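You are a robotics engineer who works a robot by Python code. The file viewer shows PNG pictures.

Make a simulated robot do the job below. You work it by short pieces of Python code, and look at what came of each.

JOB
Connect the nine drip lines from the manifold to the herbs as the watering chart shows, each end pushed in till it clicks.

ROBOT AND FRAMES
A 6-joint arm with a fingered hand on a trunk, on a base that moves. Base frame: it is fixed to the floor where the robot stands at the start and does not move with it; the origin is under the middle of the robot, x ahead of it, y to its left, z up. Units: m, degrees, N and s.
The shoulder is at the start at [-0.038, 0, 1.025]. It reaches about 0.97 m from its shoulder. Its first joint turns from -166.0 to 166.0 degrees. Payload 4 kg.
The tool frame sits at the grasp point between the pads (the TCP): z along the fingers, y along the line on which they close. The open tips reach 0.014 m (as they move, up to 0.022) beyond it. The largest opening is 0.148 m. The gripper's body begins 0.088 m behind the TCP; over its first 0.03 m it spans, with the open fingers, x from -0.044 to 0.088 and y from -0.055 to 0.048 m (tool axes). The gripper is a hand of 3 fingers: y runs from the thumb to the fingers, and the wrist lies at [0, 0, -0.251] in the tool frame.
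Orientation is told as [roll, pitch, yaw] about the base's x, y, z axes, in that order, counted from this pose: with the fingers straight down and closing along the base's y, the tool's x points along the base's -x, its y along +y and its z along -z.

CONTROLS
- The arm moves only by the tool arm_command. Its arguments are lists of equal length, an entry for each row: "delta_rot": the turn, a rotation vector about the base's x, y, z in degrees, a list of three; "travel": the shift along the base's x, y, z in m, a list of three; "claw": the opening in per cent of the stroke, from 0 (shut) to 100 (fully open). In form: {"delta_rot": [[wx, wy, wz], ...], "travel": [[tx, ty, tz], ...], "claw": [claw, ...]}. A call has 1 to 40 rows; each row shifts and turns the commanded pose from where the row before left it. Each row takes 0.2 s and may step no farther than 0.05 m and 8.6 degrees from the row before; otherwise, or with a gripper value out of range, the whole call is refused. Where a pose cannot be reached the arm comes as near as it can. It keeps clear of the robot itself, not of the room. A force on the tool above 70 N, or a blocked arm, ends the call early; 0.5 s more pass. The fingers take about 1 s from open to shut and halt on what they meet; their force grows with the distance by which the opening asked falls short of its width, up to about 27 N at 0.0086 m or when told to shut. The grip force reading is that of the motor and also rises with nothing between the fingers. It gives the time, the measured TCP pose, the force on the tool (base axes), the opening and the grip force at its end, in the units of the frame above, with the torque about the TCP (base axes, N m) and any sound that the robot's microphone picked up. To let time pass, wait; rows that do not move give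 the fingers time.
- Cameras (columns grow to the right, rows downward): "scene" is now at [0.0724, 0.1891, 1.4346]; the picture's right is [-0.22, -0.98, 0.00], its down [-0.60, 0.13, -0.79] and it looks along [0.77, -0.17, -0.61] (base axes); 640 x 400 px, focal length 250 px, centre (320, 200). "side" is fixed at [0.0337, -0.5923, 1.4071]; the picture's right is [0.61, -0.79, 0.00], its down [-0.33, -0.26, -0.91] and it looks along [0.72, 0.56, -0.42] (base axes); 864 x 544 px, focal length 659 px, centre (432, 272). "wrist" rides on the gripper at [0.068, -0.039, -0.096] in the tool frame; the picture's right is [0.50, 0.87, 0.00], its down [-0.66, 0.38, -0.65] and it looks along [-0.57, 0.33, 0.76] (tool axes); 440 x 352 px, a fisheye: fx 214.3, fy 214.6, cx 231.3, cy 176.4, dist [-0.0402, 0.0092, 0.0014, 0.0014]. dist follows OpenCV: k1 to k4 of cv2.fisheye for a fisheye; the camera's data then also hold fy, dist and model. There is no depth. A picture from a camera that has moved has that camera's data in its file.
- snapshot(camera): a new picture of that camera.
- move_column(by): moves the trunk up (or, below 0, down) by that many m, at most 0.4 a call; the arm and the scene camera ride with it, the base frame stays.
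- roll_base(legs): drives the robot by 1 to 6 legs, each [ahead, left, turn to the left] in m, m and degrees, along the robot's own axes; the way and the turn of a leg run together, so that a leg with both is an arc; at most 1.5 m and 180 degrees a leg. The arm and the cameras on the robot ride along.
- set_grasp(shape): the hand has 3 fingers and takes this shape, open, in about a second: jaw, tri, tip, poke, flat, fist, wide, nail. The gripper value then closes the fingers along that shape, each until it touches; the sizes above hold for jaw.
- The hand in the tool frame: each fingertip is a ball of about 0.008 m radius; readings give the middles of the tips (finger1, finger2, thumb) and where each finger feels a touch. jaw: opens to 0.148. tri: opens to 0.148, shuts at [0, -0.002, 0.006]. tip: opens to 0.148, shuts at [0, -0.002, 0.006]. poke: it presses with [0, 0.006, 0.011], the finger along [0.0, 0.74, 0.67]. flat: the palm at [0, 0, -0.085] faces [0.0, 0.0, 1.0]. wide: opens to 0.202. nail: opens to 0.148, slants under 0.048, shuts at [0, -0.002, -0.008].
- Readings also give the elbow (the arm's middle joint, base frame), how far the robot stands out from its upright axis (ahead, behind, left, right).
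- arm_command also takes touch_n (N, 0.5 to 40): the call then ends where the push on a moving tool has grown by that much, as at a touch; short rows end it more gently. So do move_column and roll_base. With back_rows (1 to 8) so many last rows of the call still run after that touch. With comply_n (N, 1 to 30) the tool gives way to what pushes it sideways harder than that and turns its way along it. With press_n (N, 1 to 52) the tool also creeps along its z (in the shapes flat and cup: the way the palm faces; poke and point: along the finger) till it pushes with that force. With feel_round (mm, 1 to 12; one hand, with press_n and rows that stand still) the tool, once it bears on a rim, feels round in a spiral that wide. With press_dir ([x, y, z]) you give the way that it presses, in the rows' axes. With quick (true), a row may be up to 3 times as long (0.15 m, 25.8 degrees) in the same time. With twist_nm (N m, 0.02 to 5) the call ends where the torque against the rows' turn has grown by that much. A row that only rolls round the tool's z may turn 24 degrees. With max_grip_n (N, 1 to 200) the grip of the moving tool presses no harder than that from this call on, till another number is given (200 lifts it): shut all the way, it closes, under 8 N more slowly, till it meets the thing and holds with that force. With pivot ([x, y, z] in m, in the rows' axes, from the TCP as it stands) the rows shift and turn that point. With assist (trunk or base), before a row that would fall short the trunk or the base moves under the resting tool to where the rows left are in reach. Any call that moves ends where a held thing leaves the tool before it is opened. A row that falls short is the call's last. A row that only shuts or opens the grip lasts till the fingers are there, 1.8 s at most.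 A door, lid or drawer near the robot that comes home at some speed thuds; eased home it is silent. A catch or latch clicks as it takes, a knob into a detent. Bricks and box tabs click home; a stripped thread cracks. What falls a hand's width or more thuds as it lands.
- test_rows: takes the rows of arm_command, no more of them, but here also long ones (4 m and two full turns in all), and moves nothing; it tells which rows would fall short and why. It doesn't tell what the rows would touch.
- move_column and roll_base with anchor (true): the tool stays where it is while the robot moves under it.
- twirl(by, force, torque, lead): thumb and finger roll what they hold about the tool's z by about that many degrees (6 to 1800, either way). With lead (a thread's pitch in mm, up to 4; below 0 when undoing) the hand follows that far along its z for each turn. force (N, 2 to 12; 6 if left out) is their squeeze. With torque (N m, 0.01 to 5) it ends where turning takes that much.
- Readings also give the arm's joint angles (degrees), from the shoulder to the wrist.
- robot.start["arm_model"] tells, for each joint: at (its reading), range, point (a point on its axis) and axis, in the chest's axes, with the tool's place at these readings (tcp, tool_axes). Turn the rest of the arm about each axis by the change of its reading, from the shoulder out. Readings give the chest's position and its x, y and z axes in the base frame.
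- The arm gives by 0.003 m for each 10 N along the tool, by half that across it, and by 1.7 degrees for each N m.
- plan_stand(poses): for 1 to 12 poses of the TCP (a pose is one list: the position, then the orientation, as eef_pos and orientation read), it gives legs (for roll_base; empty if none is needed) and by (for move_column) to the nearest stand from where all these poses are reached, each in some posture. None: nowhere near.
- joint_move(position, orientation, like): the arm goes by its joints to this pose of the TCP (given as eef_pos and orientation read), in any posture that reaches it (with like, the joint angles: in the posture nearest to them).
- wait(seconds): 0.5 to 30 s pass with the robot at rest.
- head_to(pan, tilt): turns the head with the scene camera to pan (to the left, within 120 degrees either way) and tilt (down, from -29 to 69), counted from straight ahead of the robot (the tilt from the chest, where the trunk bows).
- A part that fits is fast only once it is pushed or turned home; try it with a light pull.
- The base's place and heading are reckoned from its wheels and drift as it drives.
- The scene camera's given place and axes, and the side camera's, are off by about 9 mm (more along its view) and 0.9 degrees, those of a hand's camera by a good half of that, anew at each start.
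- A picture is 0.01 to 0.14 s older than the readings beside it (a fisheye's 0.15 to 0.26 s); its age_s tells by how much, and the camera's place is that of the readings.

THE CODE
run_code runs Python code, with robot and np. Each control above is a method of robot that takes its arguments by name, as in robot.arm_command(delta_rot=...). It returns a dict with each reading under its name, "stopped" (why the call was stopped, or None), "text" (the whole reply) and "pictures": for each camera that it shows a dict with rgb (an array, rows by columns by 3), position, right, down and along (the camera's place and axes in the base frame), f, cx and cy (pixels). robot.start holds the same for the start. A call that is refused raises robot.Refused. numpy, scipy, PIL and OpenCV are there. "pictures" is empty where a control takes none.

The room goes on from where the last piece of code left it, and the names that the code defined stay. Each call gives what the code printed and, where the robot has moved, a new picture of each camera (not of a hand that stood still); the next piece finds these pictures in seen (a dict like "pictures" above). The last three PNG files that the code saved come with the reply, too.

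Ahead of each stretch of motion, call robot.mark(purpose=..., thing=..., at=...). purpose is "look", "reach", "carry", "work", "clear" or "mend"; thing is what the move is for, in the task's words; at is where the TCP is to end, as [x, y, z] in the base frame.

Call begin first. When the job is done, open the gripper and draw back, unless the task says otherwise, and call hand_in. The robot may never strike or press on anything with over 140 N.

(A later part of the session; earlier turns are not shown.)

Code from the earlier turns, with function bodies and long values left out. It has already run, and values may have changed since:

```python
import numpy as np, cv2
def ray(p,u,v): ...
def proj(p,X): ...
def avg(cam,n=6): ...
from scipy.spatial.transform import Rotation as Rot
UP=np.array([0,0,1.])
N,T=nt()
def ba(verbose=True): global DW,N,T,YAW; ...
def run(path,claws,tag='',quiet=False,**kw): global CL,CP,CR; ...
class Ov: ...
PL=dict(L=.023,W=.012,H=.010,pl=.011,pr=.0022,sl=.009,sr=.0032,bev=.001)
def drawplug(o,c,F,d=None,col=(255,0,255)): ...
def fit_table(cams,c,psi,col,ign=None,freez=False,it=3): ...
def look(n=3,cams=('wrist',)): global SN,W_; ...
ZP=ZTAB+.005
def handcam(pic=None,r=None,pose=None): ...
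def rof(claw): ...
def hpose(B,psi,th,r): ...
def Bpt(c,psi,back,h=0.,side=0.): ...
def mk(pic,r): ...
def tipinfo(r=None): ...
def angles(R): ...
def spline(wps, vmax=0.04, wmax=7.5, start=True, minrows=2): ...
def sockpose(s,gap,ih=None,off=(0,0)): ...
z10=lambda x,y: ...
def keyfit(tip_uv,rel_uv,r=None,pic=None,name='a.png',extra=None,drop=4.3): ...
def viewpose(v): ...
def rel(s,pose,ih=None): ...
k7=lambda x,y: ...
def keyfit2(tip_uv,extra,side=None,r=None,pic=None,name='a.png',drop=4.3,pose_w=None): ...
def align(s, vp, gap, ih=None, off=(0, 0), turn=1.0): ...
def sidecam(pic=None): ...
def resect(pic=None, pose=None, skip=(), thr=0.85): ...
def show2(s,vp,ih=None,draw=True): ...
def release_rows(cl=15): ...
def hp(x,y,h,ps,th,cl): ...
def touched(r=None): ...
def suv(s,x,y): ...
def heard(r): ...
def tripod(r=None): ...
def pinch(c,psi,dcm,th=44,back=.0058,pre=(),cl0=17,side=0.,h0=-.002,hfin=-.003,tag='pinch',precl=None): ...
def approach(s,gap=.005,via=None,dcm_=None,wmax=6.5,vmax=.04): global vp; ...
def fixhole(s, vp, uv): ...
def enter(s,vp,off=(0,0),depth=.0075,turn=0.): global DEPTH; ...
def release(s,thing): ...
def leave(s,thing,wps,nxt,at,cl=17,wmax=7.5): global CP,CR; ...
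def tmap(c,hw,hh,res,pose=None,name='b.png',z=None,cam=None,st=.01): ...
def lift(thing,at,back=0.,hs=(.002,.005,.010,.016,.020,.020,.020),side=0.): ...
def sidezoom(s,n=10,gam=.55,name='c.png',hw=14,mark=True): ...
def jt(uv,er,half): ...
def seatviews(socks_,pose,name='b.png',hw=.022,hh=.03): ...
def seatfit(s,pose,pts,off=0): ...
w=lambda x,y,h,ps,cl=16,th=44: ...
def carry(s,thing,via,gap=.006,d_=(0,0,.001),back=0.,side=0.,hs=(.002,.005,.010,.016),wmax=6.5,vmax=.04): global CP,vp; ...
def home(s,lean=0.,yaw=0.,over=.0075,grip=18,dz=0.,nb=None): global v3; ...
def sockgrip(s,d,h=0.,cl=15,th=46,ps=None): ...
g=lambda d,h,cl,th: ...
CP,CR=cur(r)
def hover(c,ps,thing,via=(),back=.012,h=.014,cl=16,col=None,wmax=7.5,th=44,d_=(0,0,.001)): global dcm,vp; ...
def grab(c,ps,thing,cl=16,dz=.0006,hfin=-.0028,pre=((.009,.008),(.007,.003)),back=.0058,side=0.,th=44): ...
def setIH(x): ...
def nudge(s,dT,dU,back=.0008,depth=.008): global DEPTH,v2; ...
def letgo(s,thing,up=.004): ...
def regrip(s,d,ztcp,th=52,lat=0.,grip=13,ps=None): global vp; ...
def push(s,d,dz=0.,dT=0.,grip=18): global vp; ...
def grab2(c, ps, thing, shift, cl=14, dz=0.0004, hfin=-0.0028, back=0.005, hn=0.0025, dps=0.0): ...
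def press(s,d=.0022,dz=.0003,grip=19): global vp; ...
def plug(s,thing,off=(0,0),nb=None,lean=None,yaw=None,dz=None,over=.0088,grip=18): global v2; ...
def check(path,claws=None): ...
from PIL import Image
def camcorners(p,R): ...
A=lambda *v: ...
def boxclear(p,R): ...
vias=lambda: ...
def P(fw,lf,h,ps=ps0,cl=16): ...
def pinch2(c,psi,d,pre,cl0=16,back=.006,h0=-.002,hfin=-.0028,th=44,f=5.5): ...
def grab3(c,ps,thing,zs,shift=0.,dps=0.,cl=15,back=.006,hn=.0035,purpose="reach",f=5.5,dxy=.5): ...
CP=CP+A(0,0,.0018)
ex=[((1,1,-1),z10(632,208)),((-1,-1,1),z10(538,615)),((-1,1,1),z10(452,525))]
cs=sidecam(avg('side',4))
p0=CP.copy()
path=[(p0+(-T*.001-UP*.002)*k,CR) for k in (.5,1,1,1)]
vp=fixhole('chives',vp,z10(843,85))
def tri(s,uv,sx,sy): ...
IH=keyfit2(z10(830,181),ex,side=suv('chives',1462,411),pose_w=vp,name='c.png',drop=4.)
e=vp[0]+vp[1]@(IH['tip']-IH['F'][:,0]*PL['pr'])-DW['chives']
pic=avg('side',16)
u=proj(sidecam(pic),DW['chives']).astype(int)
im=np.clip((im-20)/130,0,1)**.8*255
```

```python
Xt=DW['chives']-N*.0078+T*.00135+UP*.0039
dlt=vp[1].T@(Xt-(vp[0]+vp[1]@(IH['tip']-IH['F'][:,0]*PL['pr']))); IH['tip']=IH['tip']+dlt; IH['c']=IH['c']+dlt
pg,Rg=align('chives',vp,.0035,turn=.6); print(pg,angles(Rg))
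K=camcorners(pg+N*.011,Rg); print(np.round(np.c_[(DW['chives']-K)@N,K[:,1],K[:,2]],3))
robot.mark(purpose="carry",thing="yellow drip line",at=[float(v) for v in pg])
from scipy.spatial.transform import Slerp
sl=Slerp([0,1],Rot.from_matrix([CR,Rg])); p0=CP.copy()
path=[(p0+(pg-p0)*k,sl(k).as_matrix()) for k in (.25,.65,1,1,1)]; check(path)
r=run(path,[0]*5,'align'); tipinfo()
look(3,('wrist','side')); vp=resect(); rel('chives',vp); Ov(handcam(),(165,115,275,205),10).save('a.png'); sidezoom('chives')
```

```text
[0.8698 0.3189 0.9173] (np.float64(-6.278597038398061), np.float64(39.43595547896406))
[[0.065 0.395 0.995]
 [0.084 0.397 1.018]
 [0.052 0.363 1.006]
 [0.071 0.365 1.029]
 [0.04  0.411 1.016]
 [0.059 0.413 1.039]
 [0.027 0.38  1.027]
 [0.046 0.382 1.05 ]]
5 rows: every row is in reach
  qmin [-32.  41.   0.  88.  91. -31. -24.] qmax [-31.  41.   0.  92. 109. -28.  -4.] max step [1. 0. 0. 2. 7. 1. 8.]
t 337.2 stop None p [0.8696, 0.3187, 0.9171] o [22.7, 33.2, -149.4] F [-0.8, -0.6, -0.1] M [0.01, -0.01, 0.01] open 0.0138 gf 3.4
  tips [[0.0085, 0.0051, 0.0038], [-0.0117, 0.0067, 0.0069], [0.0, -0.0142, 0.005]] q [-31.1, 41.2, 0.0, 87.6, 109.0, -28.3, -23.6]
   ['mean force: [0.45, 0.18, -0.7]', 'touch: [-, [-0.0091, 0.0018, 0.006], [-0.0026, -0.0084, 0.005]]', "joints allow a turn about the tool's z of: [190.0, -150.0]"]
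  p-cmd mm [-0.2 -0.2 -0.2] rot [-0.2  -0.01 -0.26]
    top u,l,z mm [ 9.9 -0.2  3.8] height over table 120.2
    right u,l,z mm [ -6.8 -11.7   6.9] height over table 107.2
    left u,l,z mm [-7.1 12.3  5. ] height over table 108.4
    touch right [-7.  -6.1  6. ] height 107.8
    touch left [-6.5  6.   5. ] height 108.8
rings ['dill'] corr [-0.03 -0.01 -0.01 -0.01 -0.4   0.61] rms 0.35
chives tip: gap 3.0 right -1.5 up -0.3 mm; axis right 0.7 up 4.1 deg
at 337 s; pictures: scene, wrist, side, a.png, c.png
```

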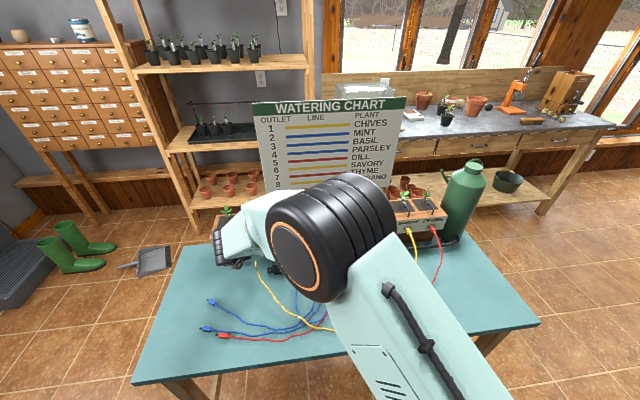

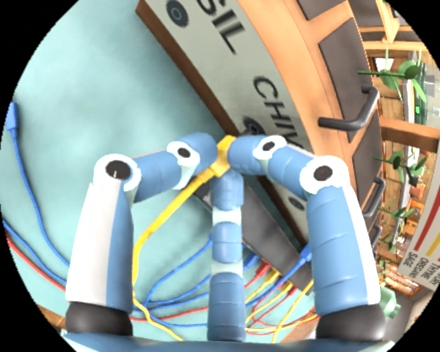

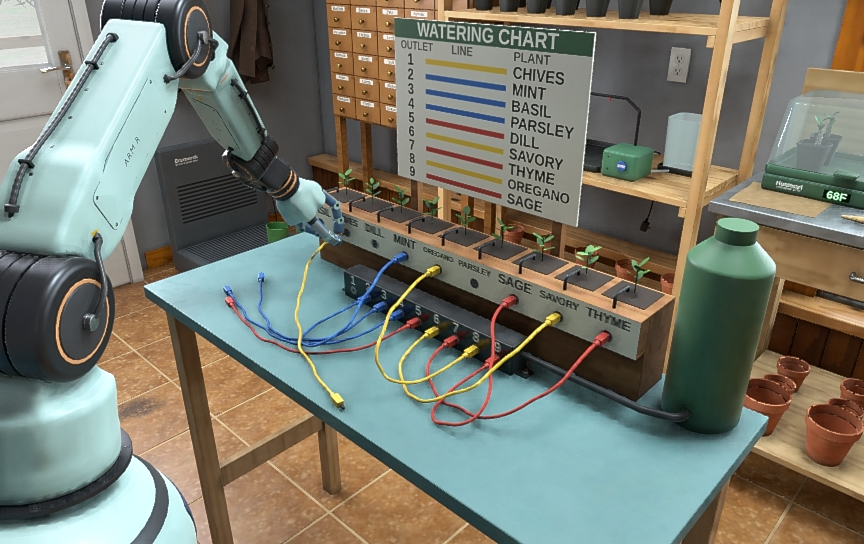

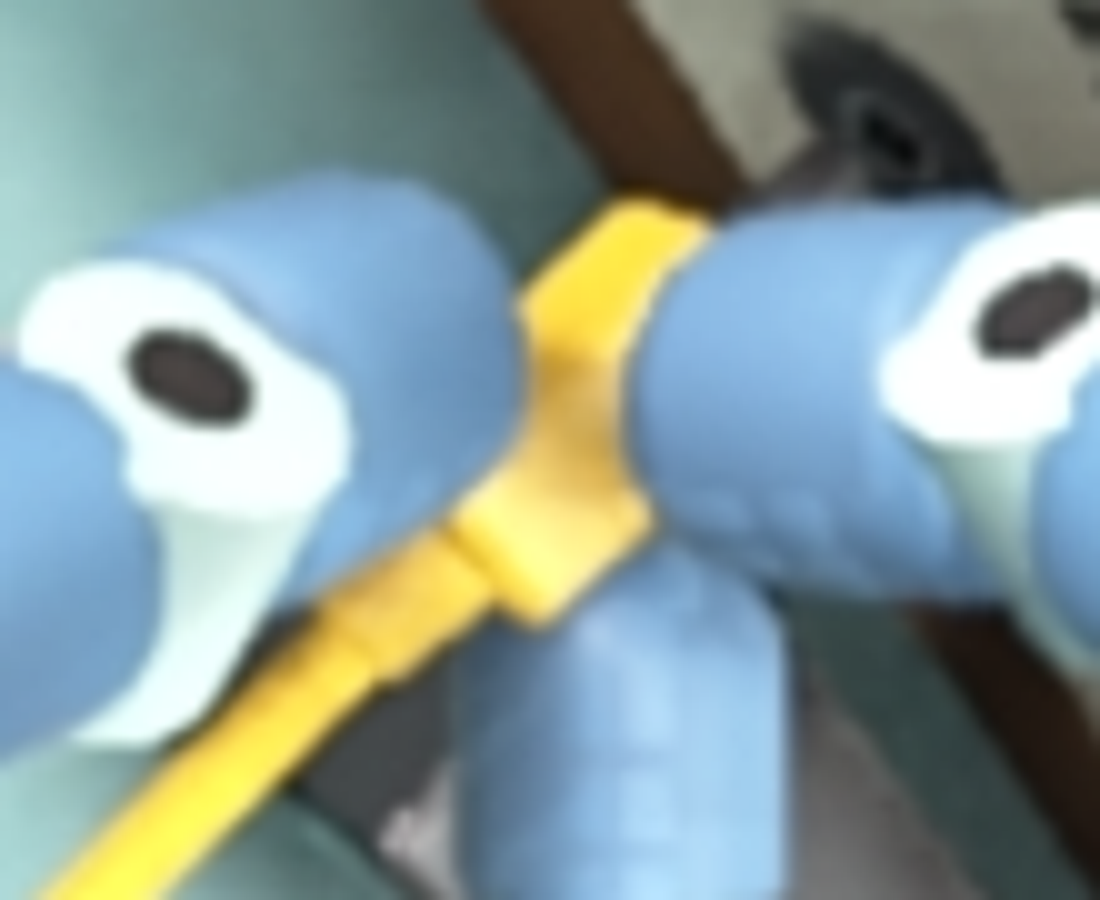

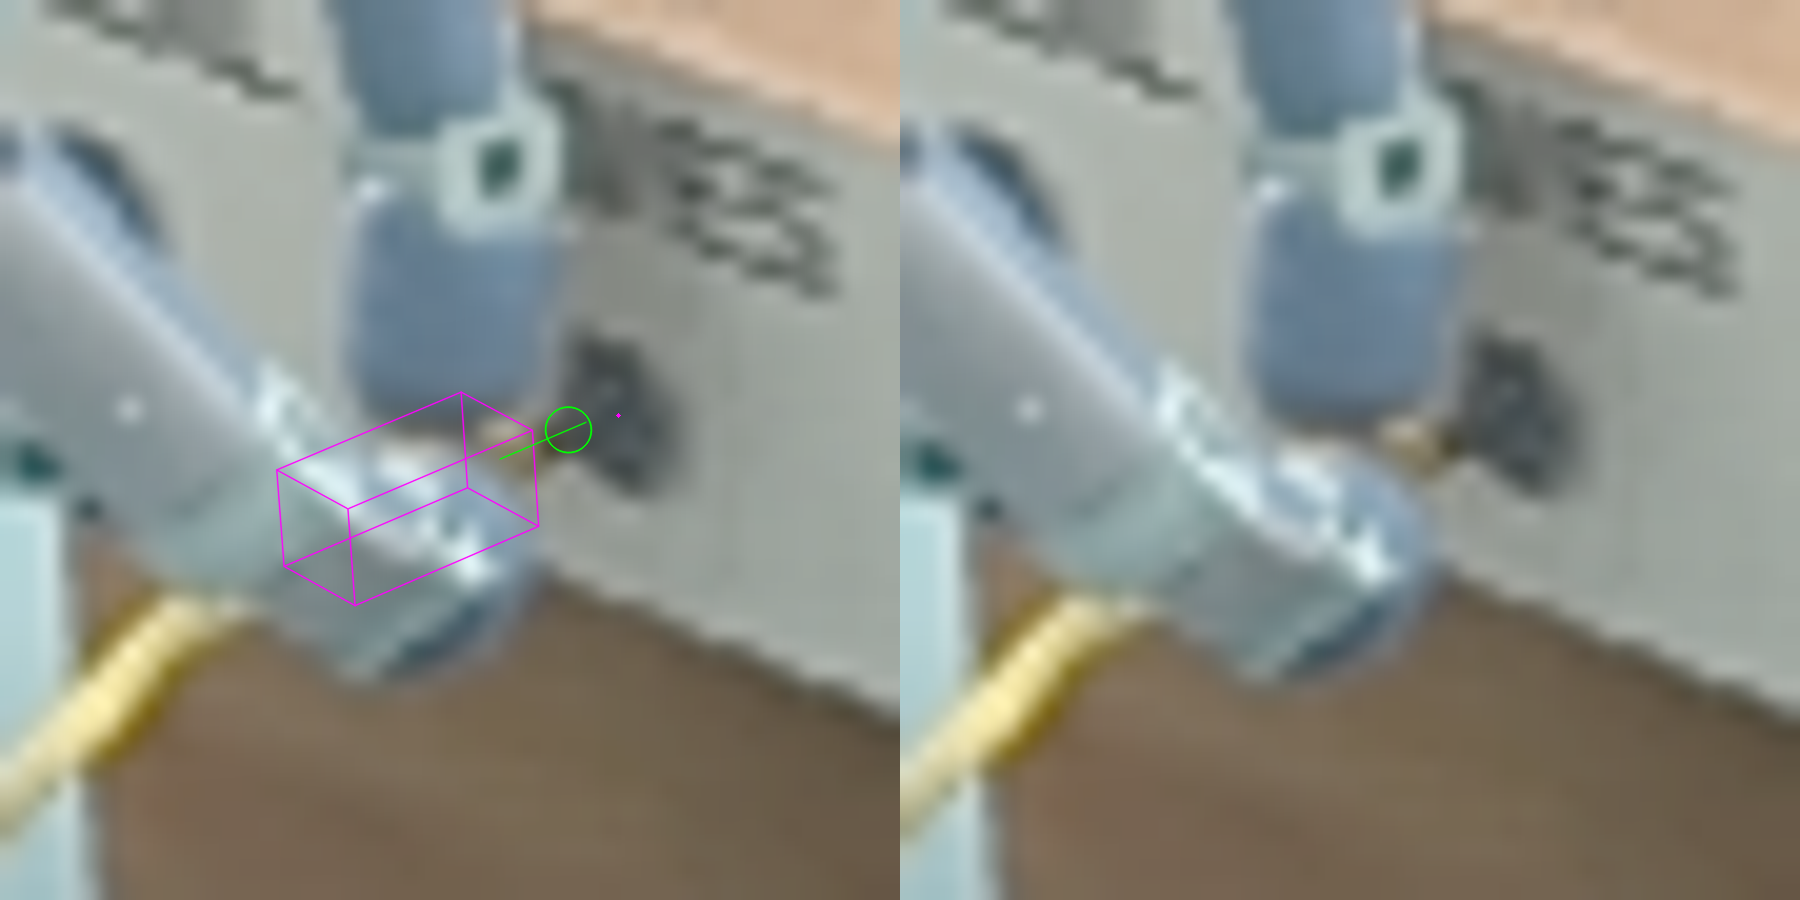

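```python
vp=fixhole('chives',vp,z10(889,139)); rel('chives',vp)
robot.mark(purpose="work",thing="yellow drip line",at=[float(v) for v in DW['chives']+N*.0112-vp[1]@IH['tip']])
pg,Rg=align('chives',vp,.002,turn=0.,off=(0,.0001)); pe=pg+N*(.002+.007)
path=[(pg-N*.0003,Rg)]+[(pg+(pe-pg)*k,Rg) for k in (0,.25,.5,.75,1.)]
r=run(path,[0]*len(path),'enter',touch_n=4); tipinfo(); look(2,('wrist','side')); v2=resect(); t=rel('chives',v2); DEPTH=float(t@N)
o=Ov(handcam(pose=v2),(165,115,275,205),10); o.dot(DW['chives']); drawplug(o,v2[0]+v2[1]@IH['c'],v2[1]@IH['F']); o.save('a.png')
```

```text
hole shift mm [-0.06 -0.59  0.37]
chives tip: gap 3.0 right -1.0 up 0.0 mm; axis right 0.7 up 4.1 deg
t 338.9 stop None p [0.8795, 0.3173, 0.9183] o [22.7, 33.1, -149.4] F [-2.4, -0.1, 0.1] M [0.01, 0.02, -0.01] open 0.0138 gf 6.2
  tips [[0.0082, 0.004, 0.0035], [-0.0132, 0.0073, 0.0057], [0.0, -0.0142, 0.005]] q [-30.5, 41.8, 0.0, 86.0, 110.7, -28.1, -25.9]
   ['touch: [[0.0083, -0.0011, 0.0124], [-0.0103, 0.0019, 0.0058], [-0.0034, -0.0097, 0.005]]', "joints allow a turn about the tool's z of: [200.0, -140.0]"]
  p-cmd mm [-0.2  0.3  1. ] rot [-0.25  0.07 -0.26]
    top u,l,z mm [9.1 0.6 3.5] height over table 121.1
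    right u,l,z mm [ -7.8 -12.9   5.7] height over table 108.7
    left u,l,z mm [-7.1 12.3  5. ] height over table 109.5
    touch top [ 6.6  5.1 12.4] height 112.6
    touch right [-8.  -6.8  5.8] height 108.5
    touch left [-7.8  6.7  5. ] height 109.1
rings ['dill'] corr [ 0.    0.01 -0.05 -1.15 -0.21 -0.05] rms 0.54
chives tip: gap -4.7 right 0.2 up 0.3 mm; axis right 0.8 up 4.0 deg
at 339 s; pictures: scene, wrist, side, a.png
```

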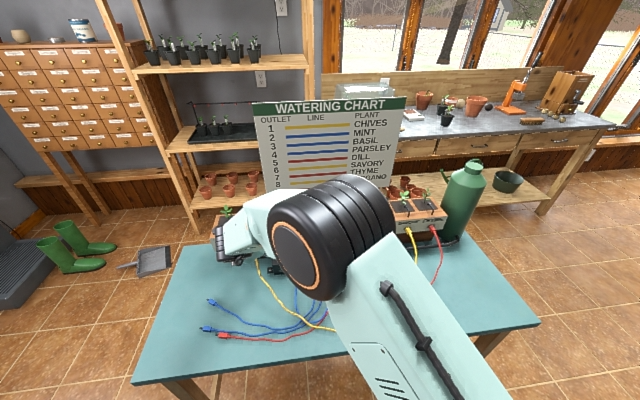

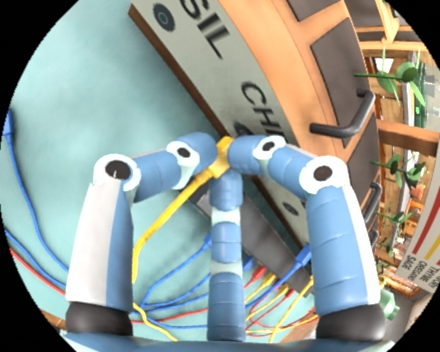

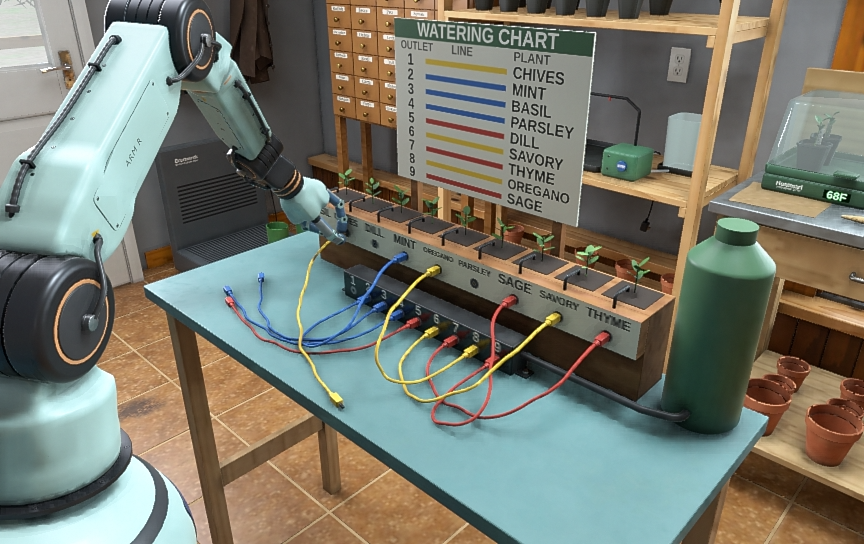

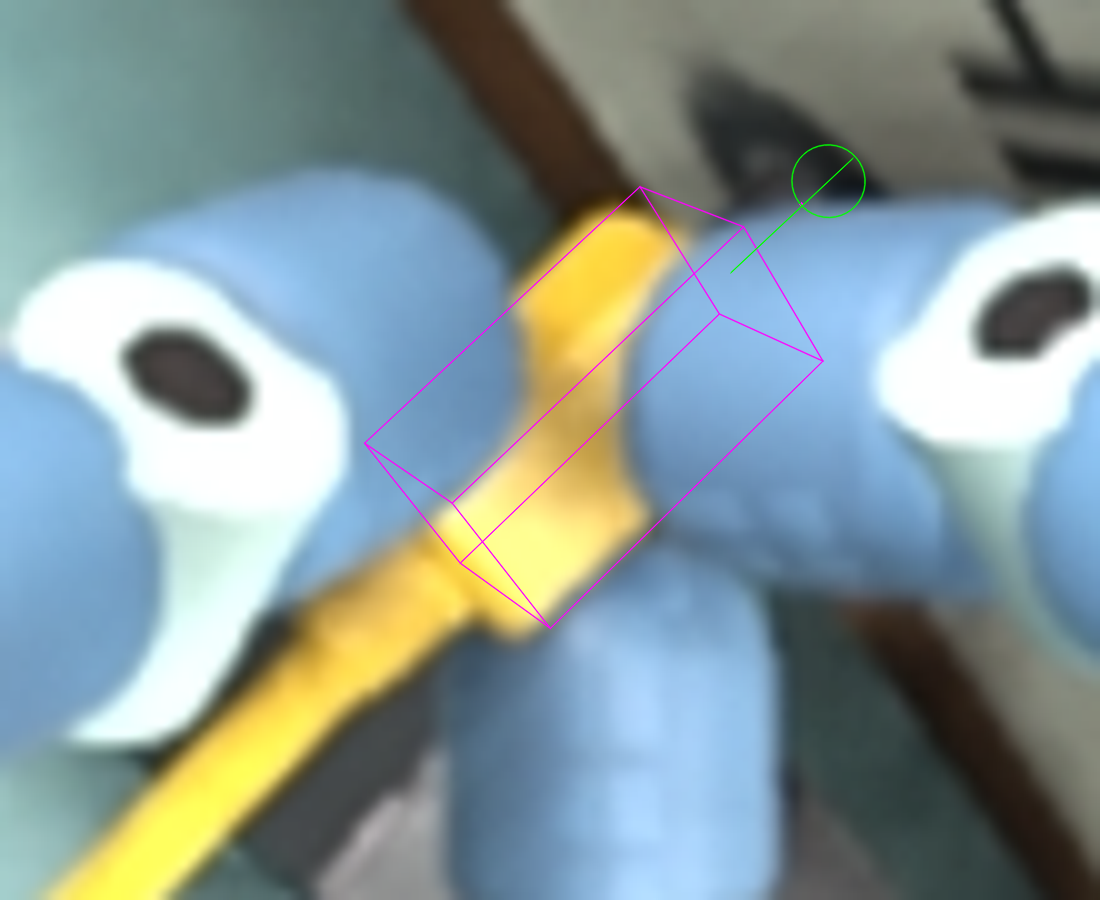

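```python
DEPTH=.0048
home('chives',lean=5,yaw=0.,dz=.003,over=.0088,grip=18)
```

```text
t 340.5 stop None p [0.8869, 0.3168, 0.9211] o [26.1, 36.9, -147.4] F [-14.5, 0.5, 2.6] M [0.01, 0.05, 0.0] open 0.0137 gf 17.8
  tips [[0.0006, 0.0012, -0.0004], [-0.0113, 0.0062, 0.0048], [0.0, -0.0131, 0.0038]] q [-30.7, 42.6, 0.0, 86.6, 99.0, -28.6, -14.8]
   ['touch: [[-0.0012, -0.0035, 0.0084], [-0.0096, 0.0017, 0.0044], [-0.0022, -0.008, 0.0039]]', "joints allow a turn about the tool's z of: [180.0, -160.0]", 'heard: snap']
  p-cmd mm [-7.   1.2  2.5] rot [-0.15  0.36 -0.23]
    top u,l,z mm [ 1.1 -0.7 -0.4] height over table 121.9
    right u,l,z mm [ -6.7 -11.    4.8] height over table 112.7
    left u,l,z mm [-6.6 11.3  3.8] height over table 113.5
    touch top [-2.8  2.4  8.4] height 112.8
    touch right [-7.5 -6.3  4.4] height 112.5
    touch left [-5.9  5.8  3.9] height 113.9
HEARD snap
rings ['basil', 'dill'] corr [-0.08  0.01  0.08 -0.48 -1.93 -0.06] rms 0.84
chives tip: gap -15.7 right 0.9 up 5.3 mm; axis right 0.7 up 8.6 deg
at 341 s; pictures: scene, wrist, side, b.png
```

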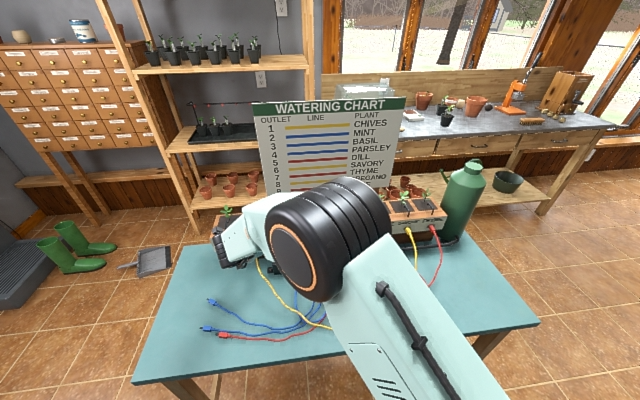

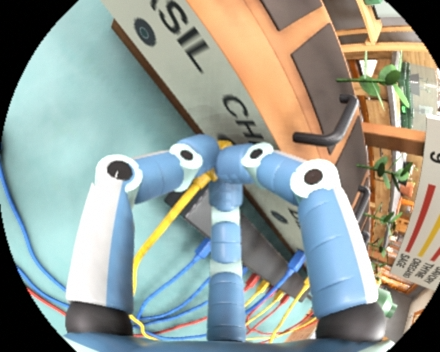

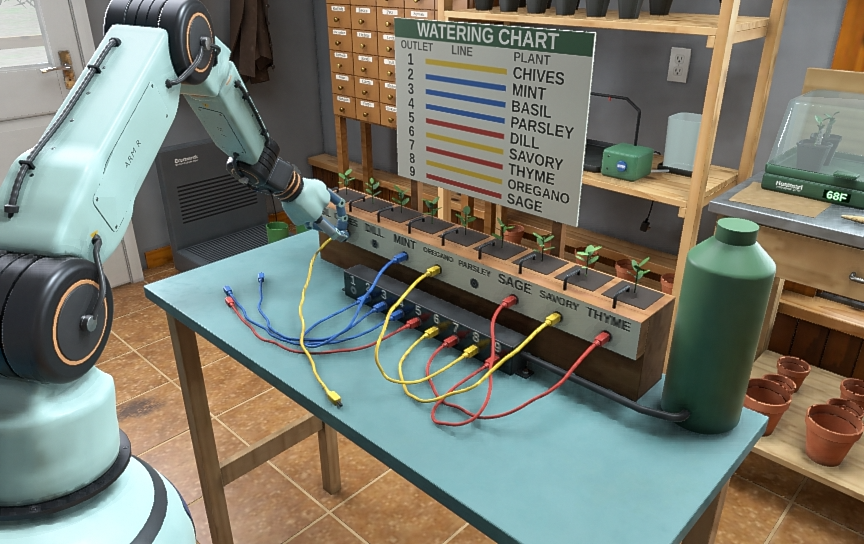

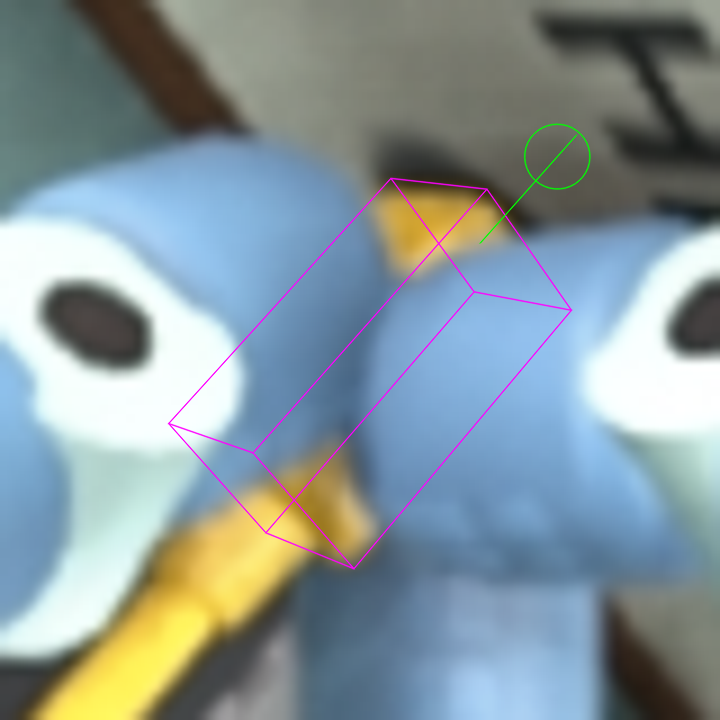

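```python
cs=sidecam(avg('side',4)); cY,pY,e=fit_table([cs],A(.587,.033,ZP),-110,'Y'); print(cY,pY,e); pY+=4
vias=lambda: [(CP-N*.04+UP*.014,-12,45),(A(.73,.21,.93),-55,45),(A(.615,.085,.872),pY+10,44)]
hv=hpose(Bpt(cY,pY,.012,.014),pY,44,rof(16))[0]
try:
    check(spline(vias()+[(hv,pY,44)])); good=True
except AssertionError as e: good=False; print(e)
if good:
    letgo('chives',"yellow drip line")
    c,ps=hover(cY,pY,"yellow drip line",via=vias(),col='Y')
```

```text
[0.5873 0.0329 0.8053] -104.5104306444609 0.14461512958662234
16 rows: every row is in reach
  qmin [-39.  35.   0.  87.  98. -63. -15.] qmax [-22.  43.   0. 116. 132. -29.  46.] max step [3. 2. 0. 3. 3. 6. 5.]
released None [-0.1, -0.4, 0.3] False
16 rows: every row is in reach
  qmin [-40.  35.   0.  90.  97. -63. -13.] qmax [-22.  40.   0. 117. 132. -29.  46.] max step [3. 2. 0. 3. 4. 6. 5.]
t 345.5 stop None p [0.5876, 0.0422, 0.837] o [25.8, 37.0, 117.8] F [-0.5, -0.3, 0.8] M [0.0, -0.02, -0.02] open 0.024 gf 0.1
  tips [[0.017, 0.0096, 0.0058], [-0.0171, 0.0105, 0.0061], [-0.0003, -0.019, 0.0057]] q [-22.5, 39.6, 0.0, 116.3, 132.3, -56.7, 45.8]
   ['mean force: [-0.05, -0.44, -0.37]', "joints allow a turn about the tool's z of: [120.0, -210.0]"]
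  p-cmd mm [-1.4  0.5  0.9] rot [-0.02  0.01 -0.46]
rings [] corr [0. 0. 0. 0. 0. 0.] rms 0.0
plug [0.5866 0.0336 0.8053] -103.0 err 0.104 cmd-pose mm [ 1.2 -0.5 -0.8]
at 346 s; pictures: scene, wrist, side, a.png, b.png
```

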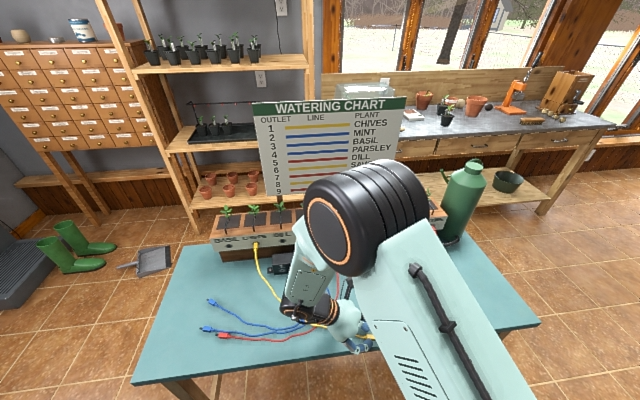

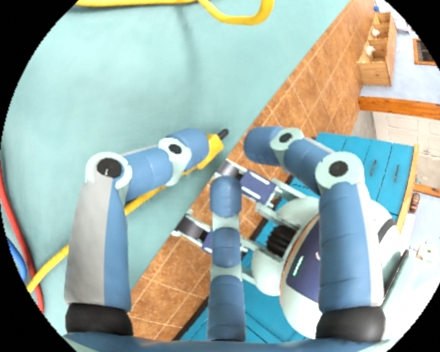

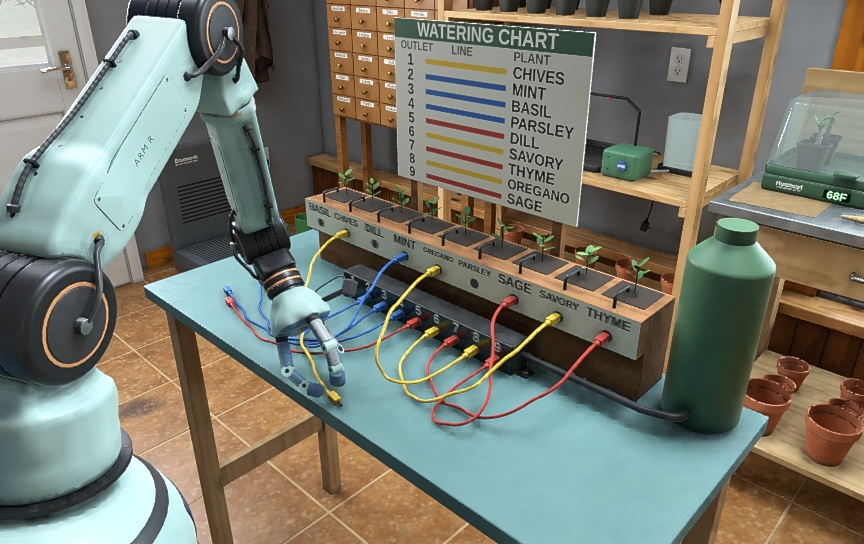

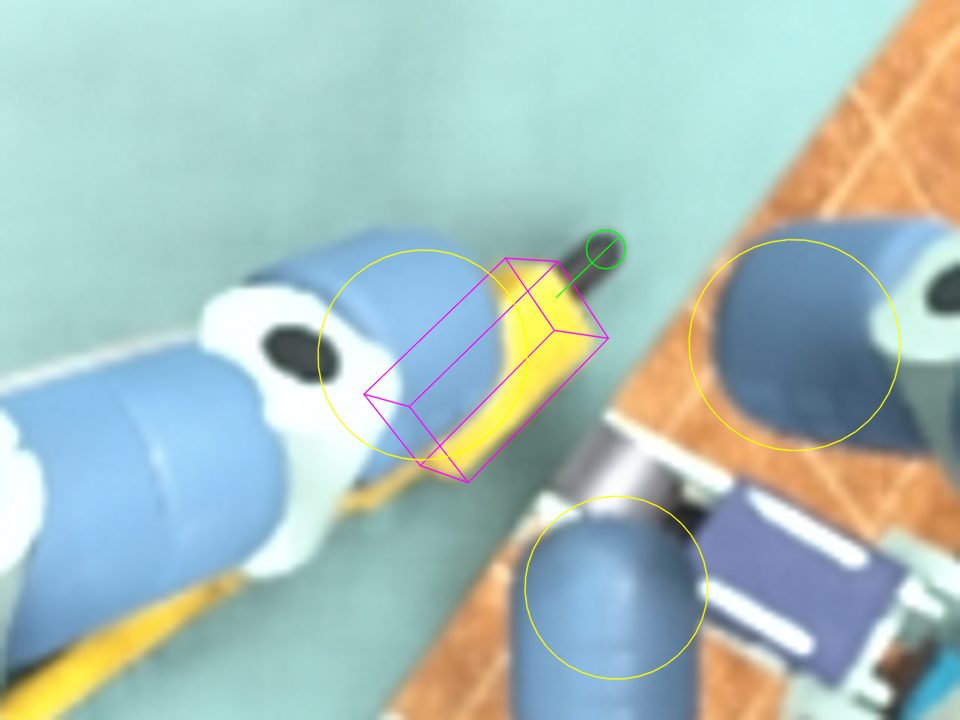

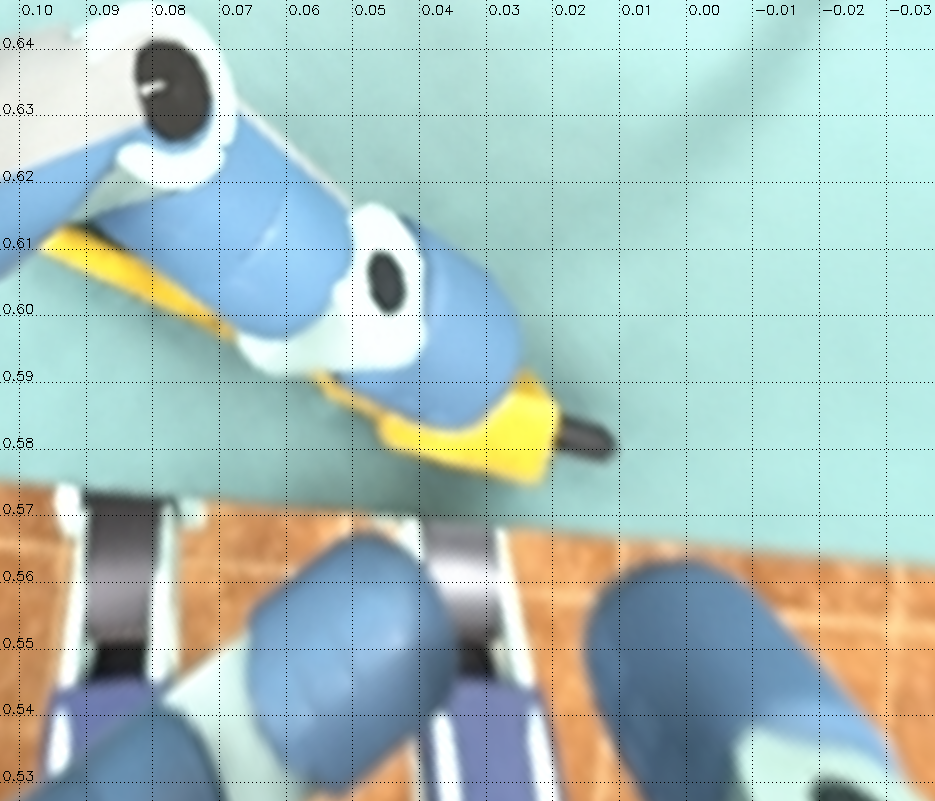

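```python
grab3(c,-103.,"yellow drip line",-.0009,cl=14,back=.0062,f=7)
```

```text
t 348.2 stop None p [0.5872, 0.0392, 0.8176] o [25.7, 37.0, 115.5] F [1.6, 0.6, 1.9] M [0.02, -0.03, -0.03] open 0.017 gf 7.2
  tips [[0.0042, 0.0027, 0.0007], [-0.0108, 0.008, 0.0038], [0.0002, -0.0141, 0.0038]] q [-21.5, 42.6, 0.0, 114.7, 132.5, -55.8, 47.4]
   ['mean force: [0.73, -0.27, 2.63]', 'touch: [-, [-0.0081, 0.0029, 0.0047], [-0.0038, -0.0102, 0.0066]]', "joints allow a turn about the tool's z of: [120.0, -220.0]"]
  p-cmd mm [-1.   1.5  1.5] rot [ 0.01 -0.06 -0.21]
    top u,l,z mm [ 5.  -0.2  0.7] height over table 20.3
    right u,l,z mm [ -5.4 -12.3   3.8] height over table 10.8
    left u,l,z mm [-6.9 12.3  3.8] height over table 9.8
    touch right [-5.6 -6.6  4.7] height 10.0
    touch left [-8.4  6.9  6.6] height 6.7
True
at 348 s; pictures: scene, wrist, side, a.png
```

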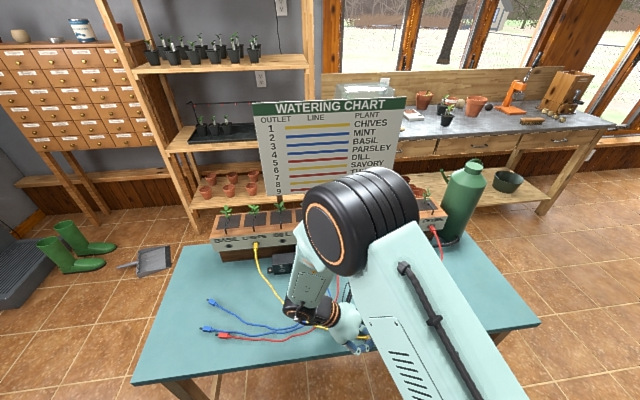

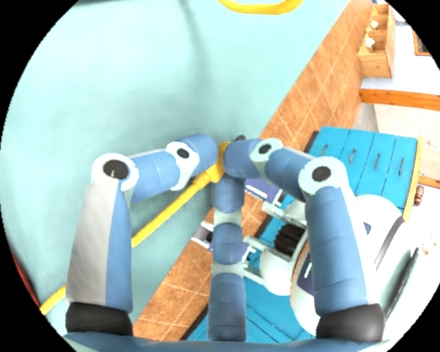

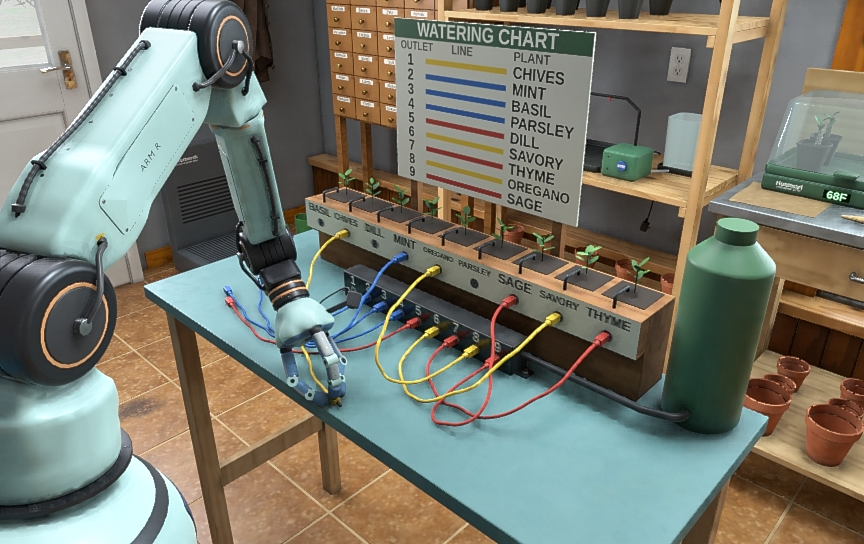

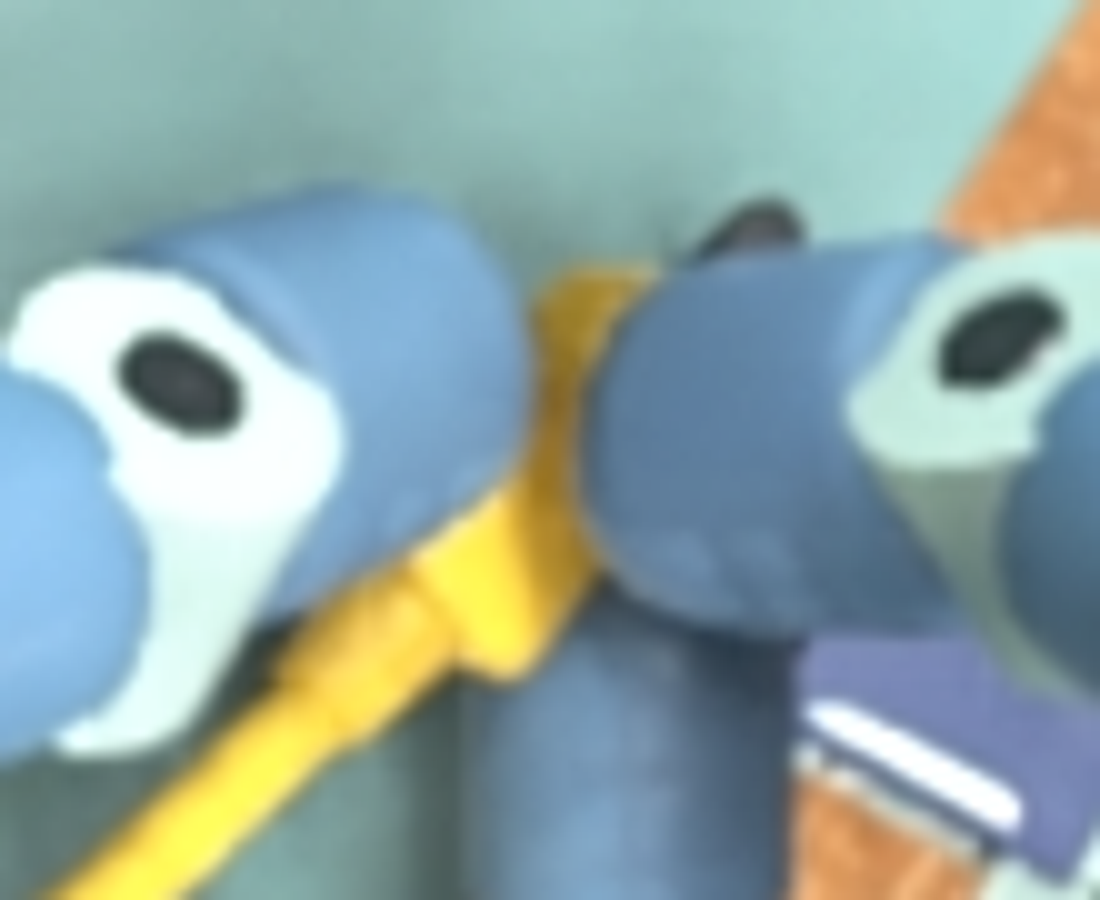

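```python
IH=keyfit2(z10(768,234),[((1,1,1),z10(672,282)),((1,1,-1),z10(565,280)),((-1,-1,1),z10(508,668)),((-1,1,1),z10(415,565))],name='c.png',drop=5.)
x=IH['x'].copy(); IH=setIH([43.5,x[1]*.6,0,x[3],-1,-5.])
carry('o1',"yellow drip line",lambda pg,ps,th:[(A(.618,.078,.866),-91,44),(A(.665,.165,.886),-55,44),(A(.738,.238,.866),-20,44),(pg-N*.03+UP*.008,ps-2,th)],back=.005,side=.002,d_=(0,0,-.0002),vmax=.034,hs=(.002,.005,.009,.015,.022))
```

```text
in hand: th,yaw,roll,fwd,left,up [41.7 -0.1 -1.6  5.6 -0.7 -4.9] sd [1.5 1.1 3.6 0.4 0.4 0.8] res [-0.6  0.1 -0.1  0.1  1.5 -1.   0.4  1.  -0.5 -0.6 -0.4 -0.  -0.2 -0.2 -0.1  0.1] tip u,l,z [12.  -0.9 26.4]
24 rows: every row is in reach
  qmin [-38.  34.   0. 108.  55. -59.  30.] qmax [-21.  43.   0. 119. 134. -30.  47.] max step [3. 2. 0. 3. 9. 3. 2.]
t 353.6 stop None p [0.8123, 0.2478, 0.8333] o [25.3, 36.7, -147.1] F [0.5, -1.2, 0.0] M [0.05, -0.02, 0.01] open 0.0155 gf 2.7
  tips [[0.0076, 0.0035, 0.0041], [-0.0125, 0.0069, 0.0046], [-0.0005, -0.0138, 0.0055]] q [-27.2, 42.8, 0.0, 108.3, 56.0, -30.3, 30.6]
   ['mean force: [0.28, -0.26, 0.12]', 'touch: [-, [-0.008, 0.0019, 0.0048], [-0.0029, -0.0097, 0.005]]', "joints allow a turn about the tool's z of: [140.0, -200.0]"]
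  p-cmd mm [-0.2  0.1  0.7] rot [ 0.11 -0.05 -0.25]
    top u,l,z mm [8.3 0.8 4.1] height over table 35.8
    right u,l,z mm [ -7.4 -12.2   4.6] height over table 24.6
    left u,l,z mm [-7.3 11.7  5.5] height over table 24.0
    touch right [-6.  -5.6  4.8] height 25.4
    touch left [-7.4  7.   5. ] height 24.3
rings ['dill'] corr [ 0.03  0.03 -0.02 -0.45 -0.39 -1.35] rms 0.67
o1 tip: gap 7.3 right 0.1 up -0.6 mm; axis right 0.3 up -0.0 deg
wrist origin (185, 95) x10; side origin (np.int64(322), np.int64(269)) x20 from column 900
at 354 s; pictures: scene, wrist, side, b.png, a.png, c.png
```

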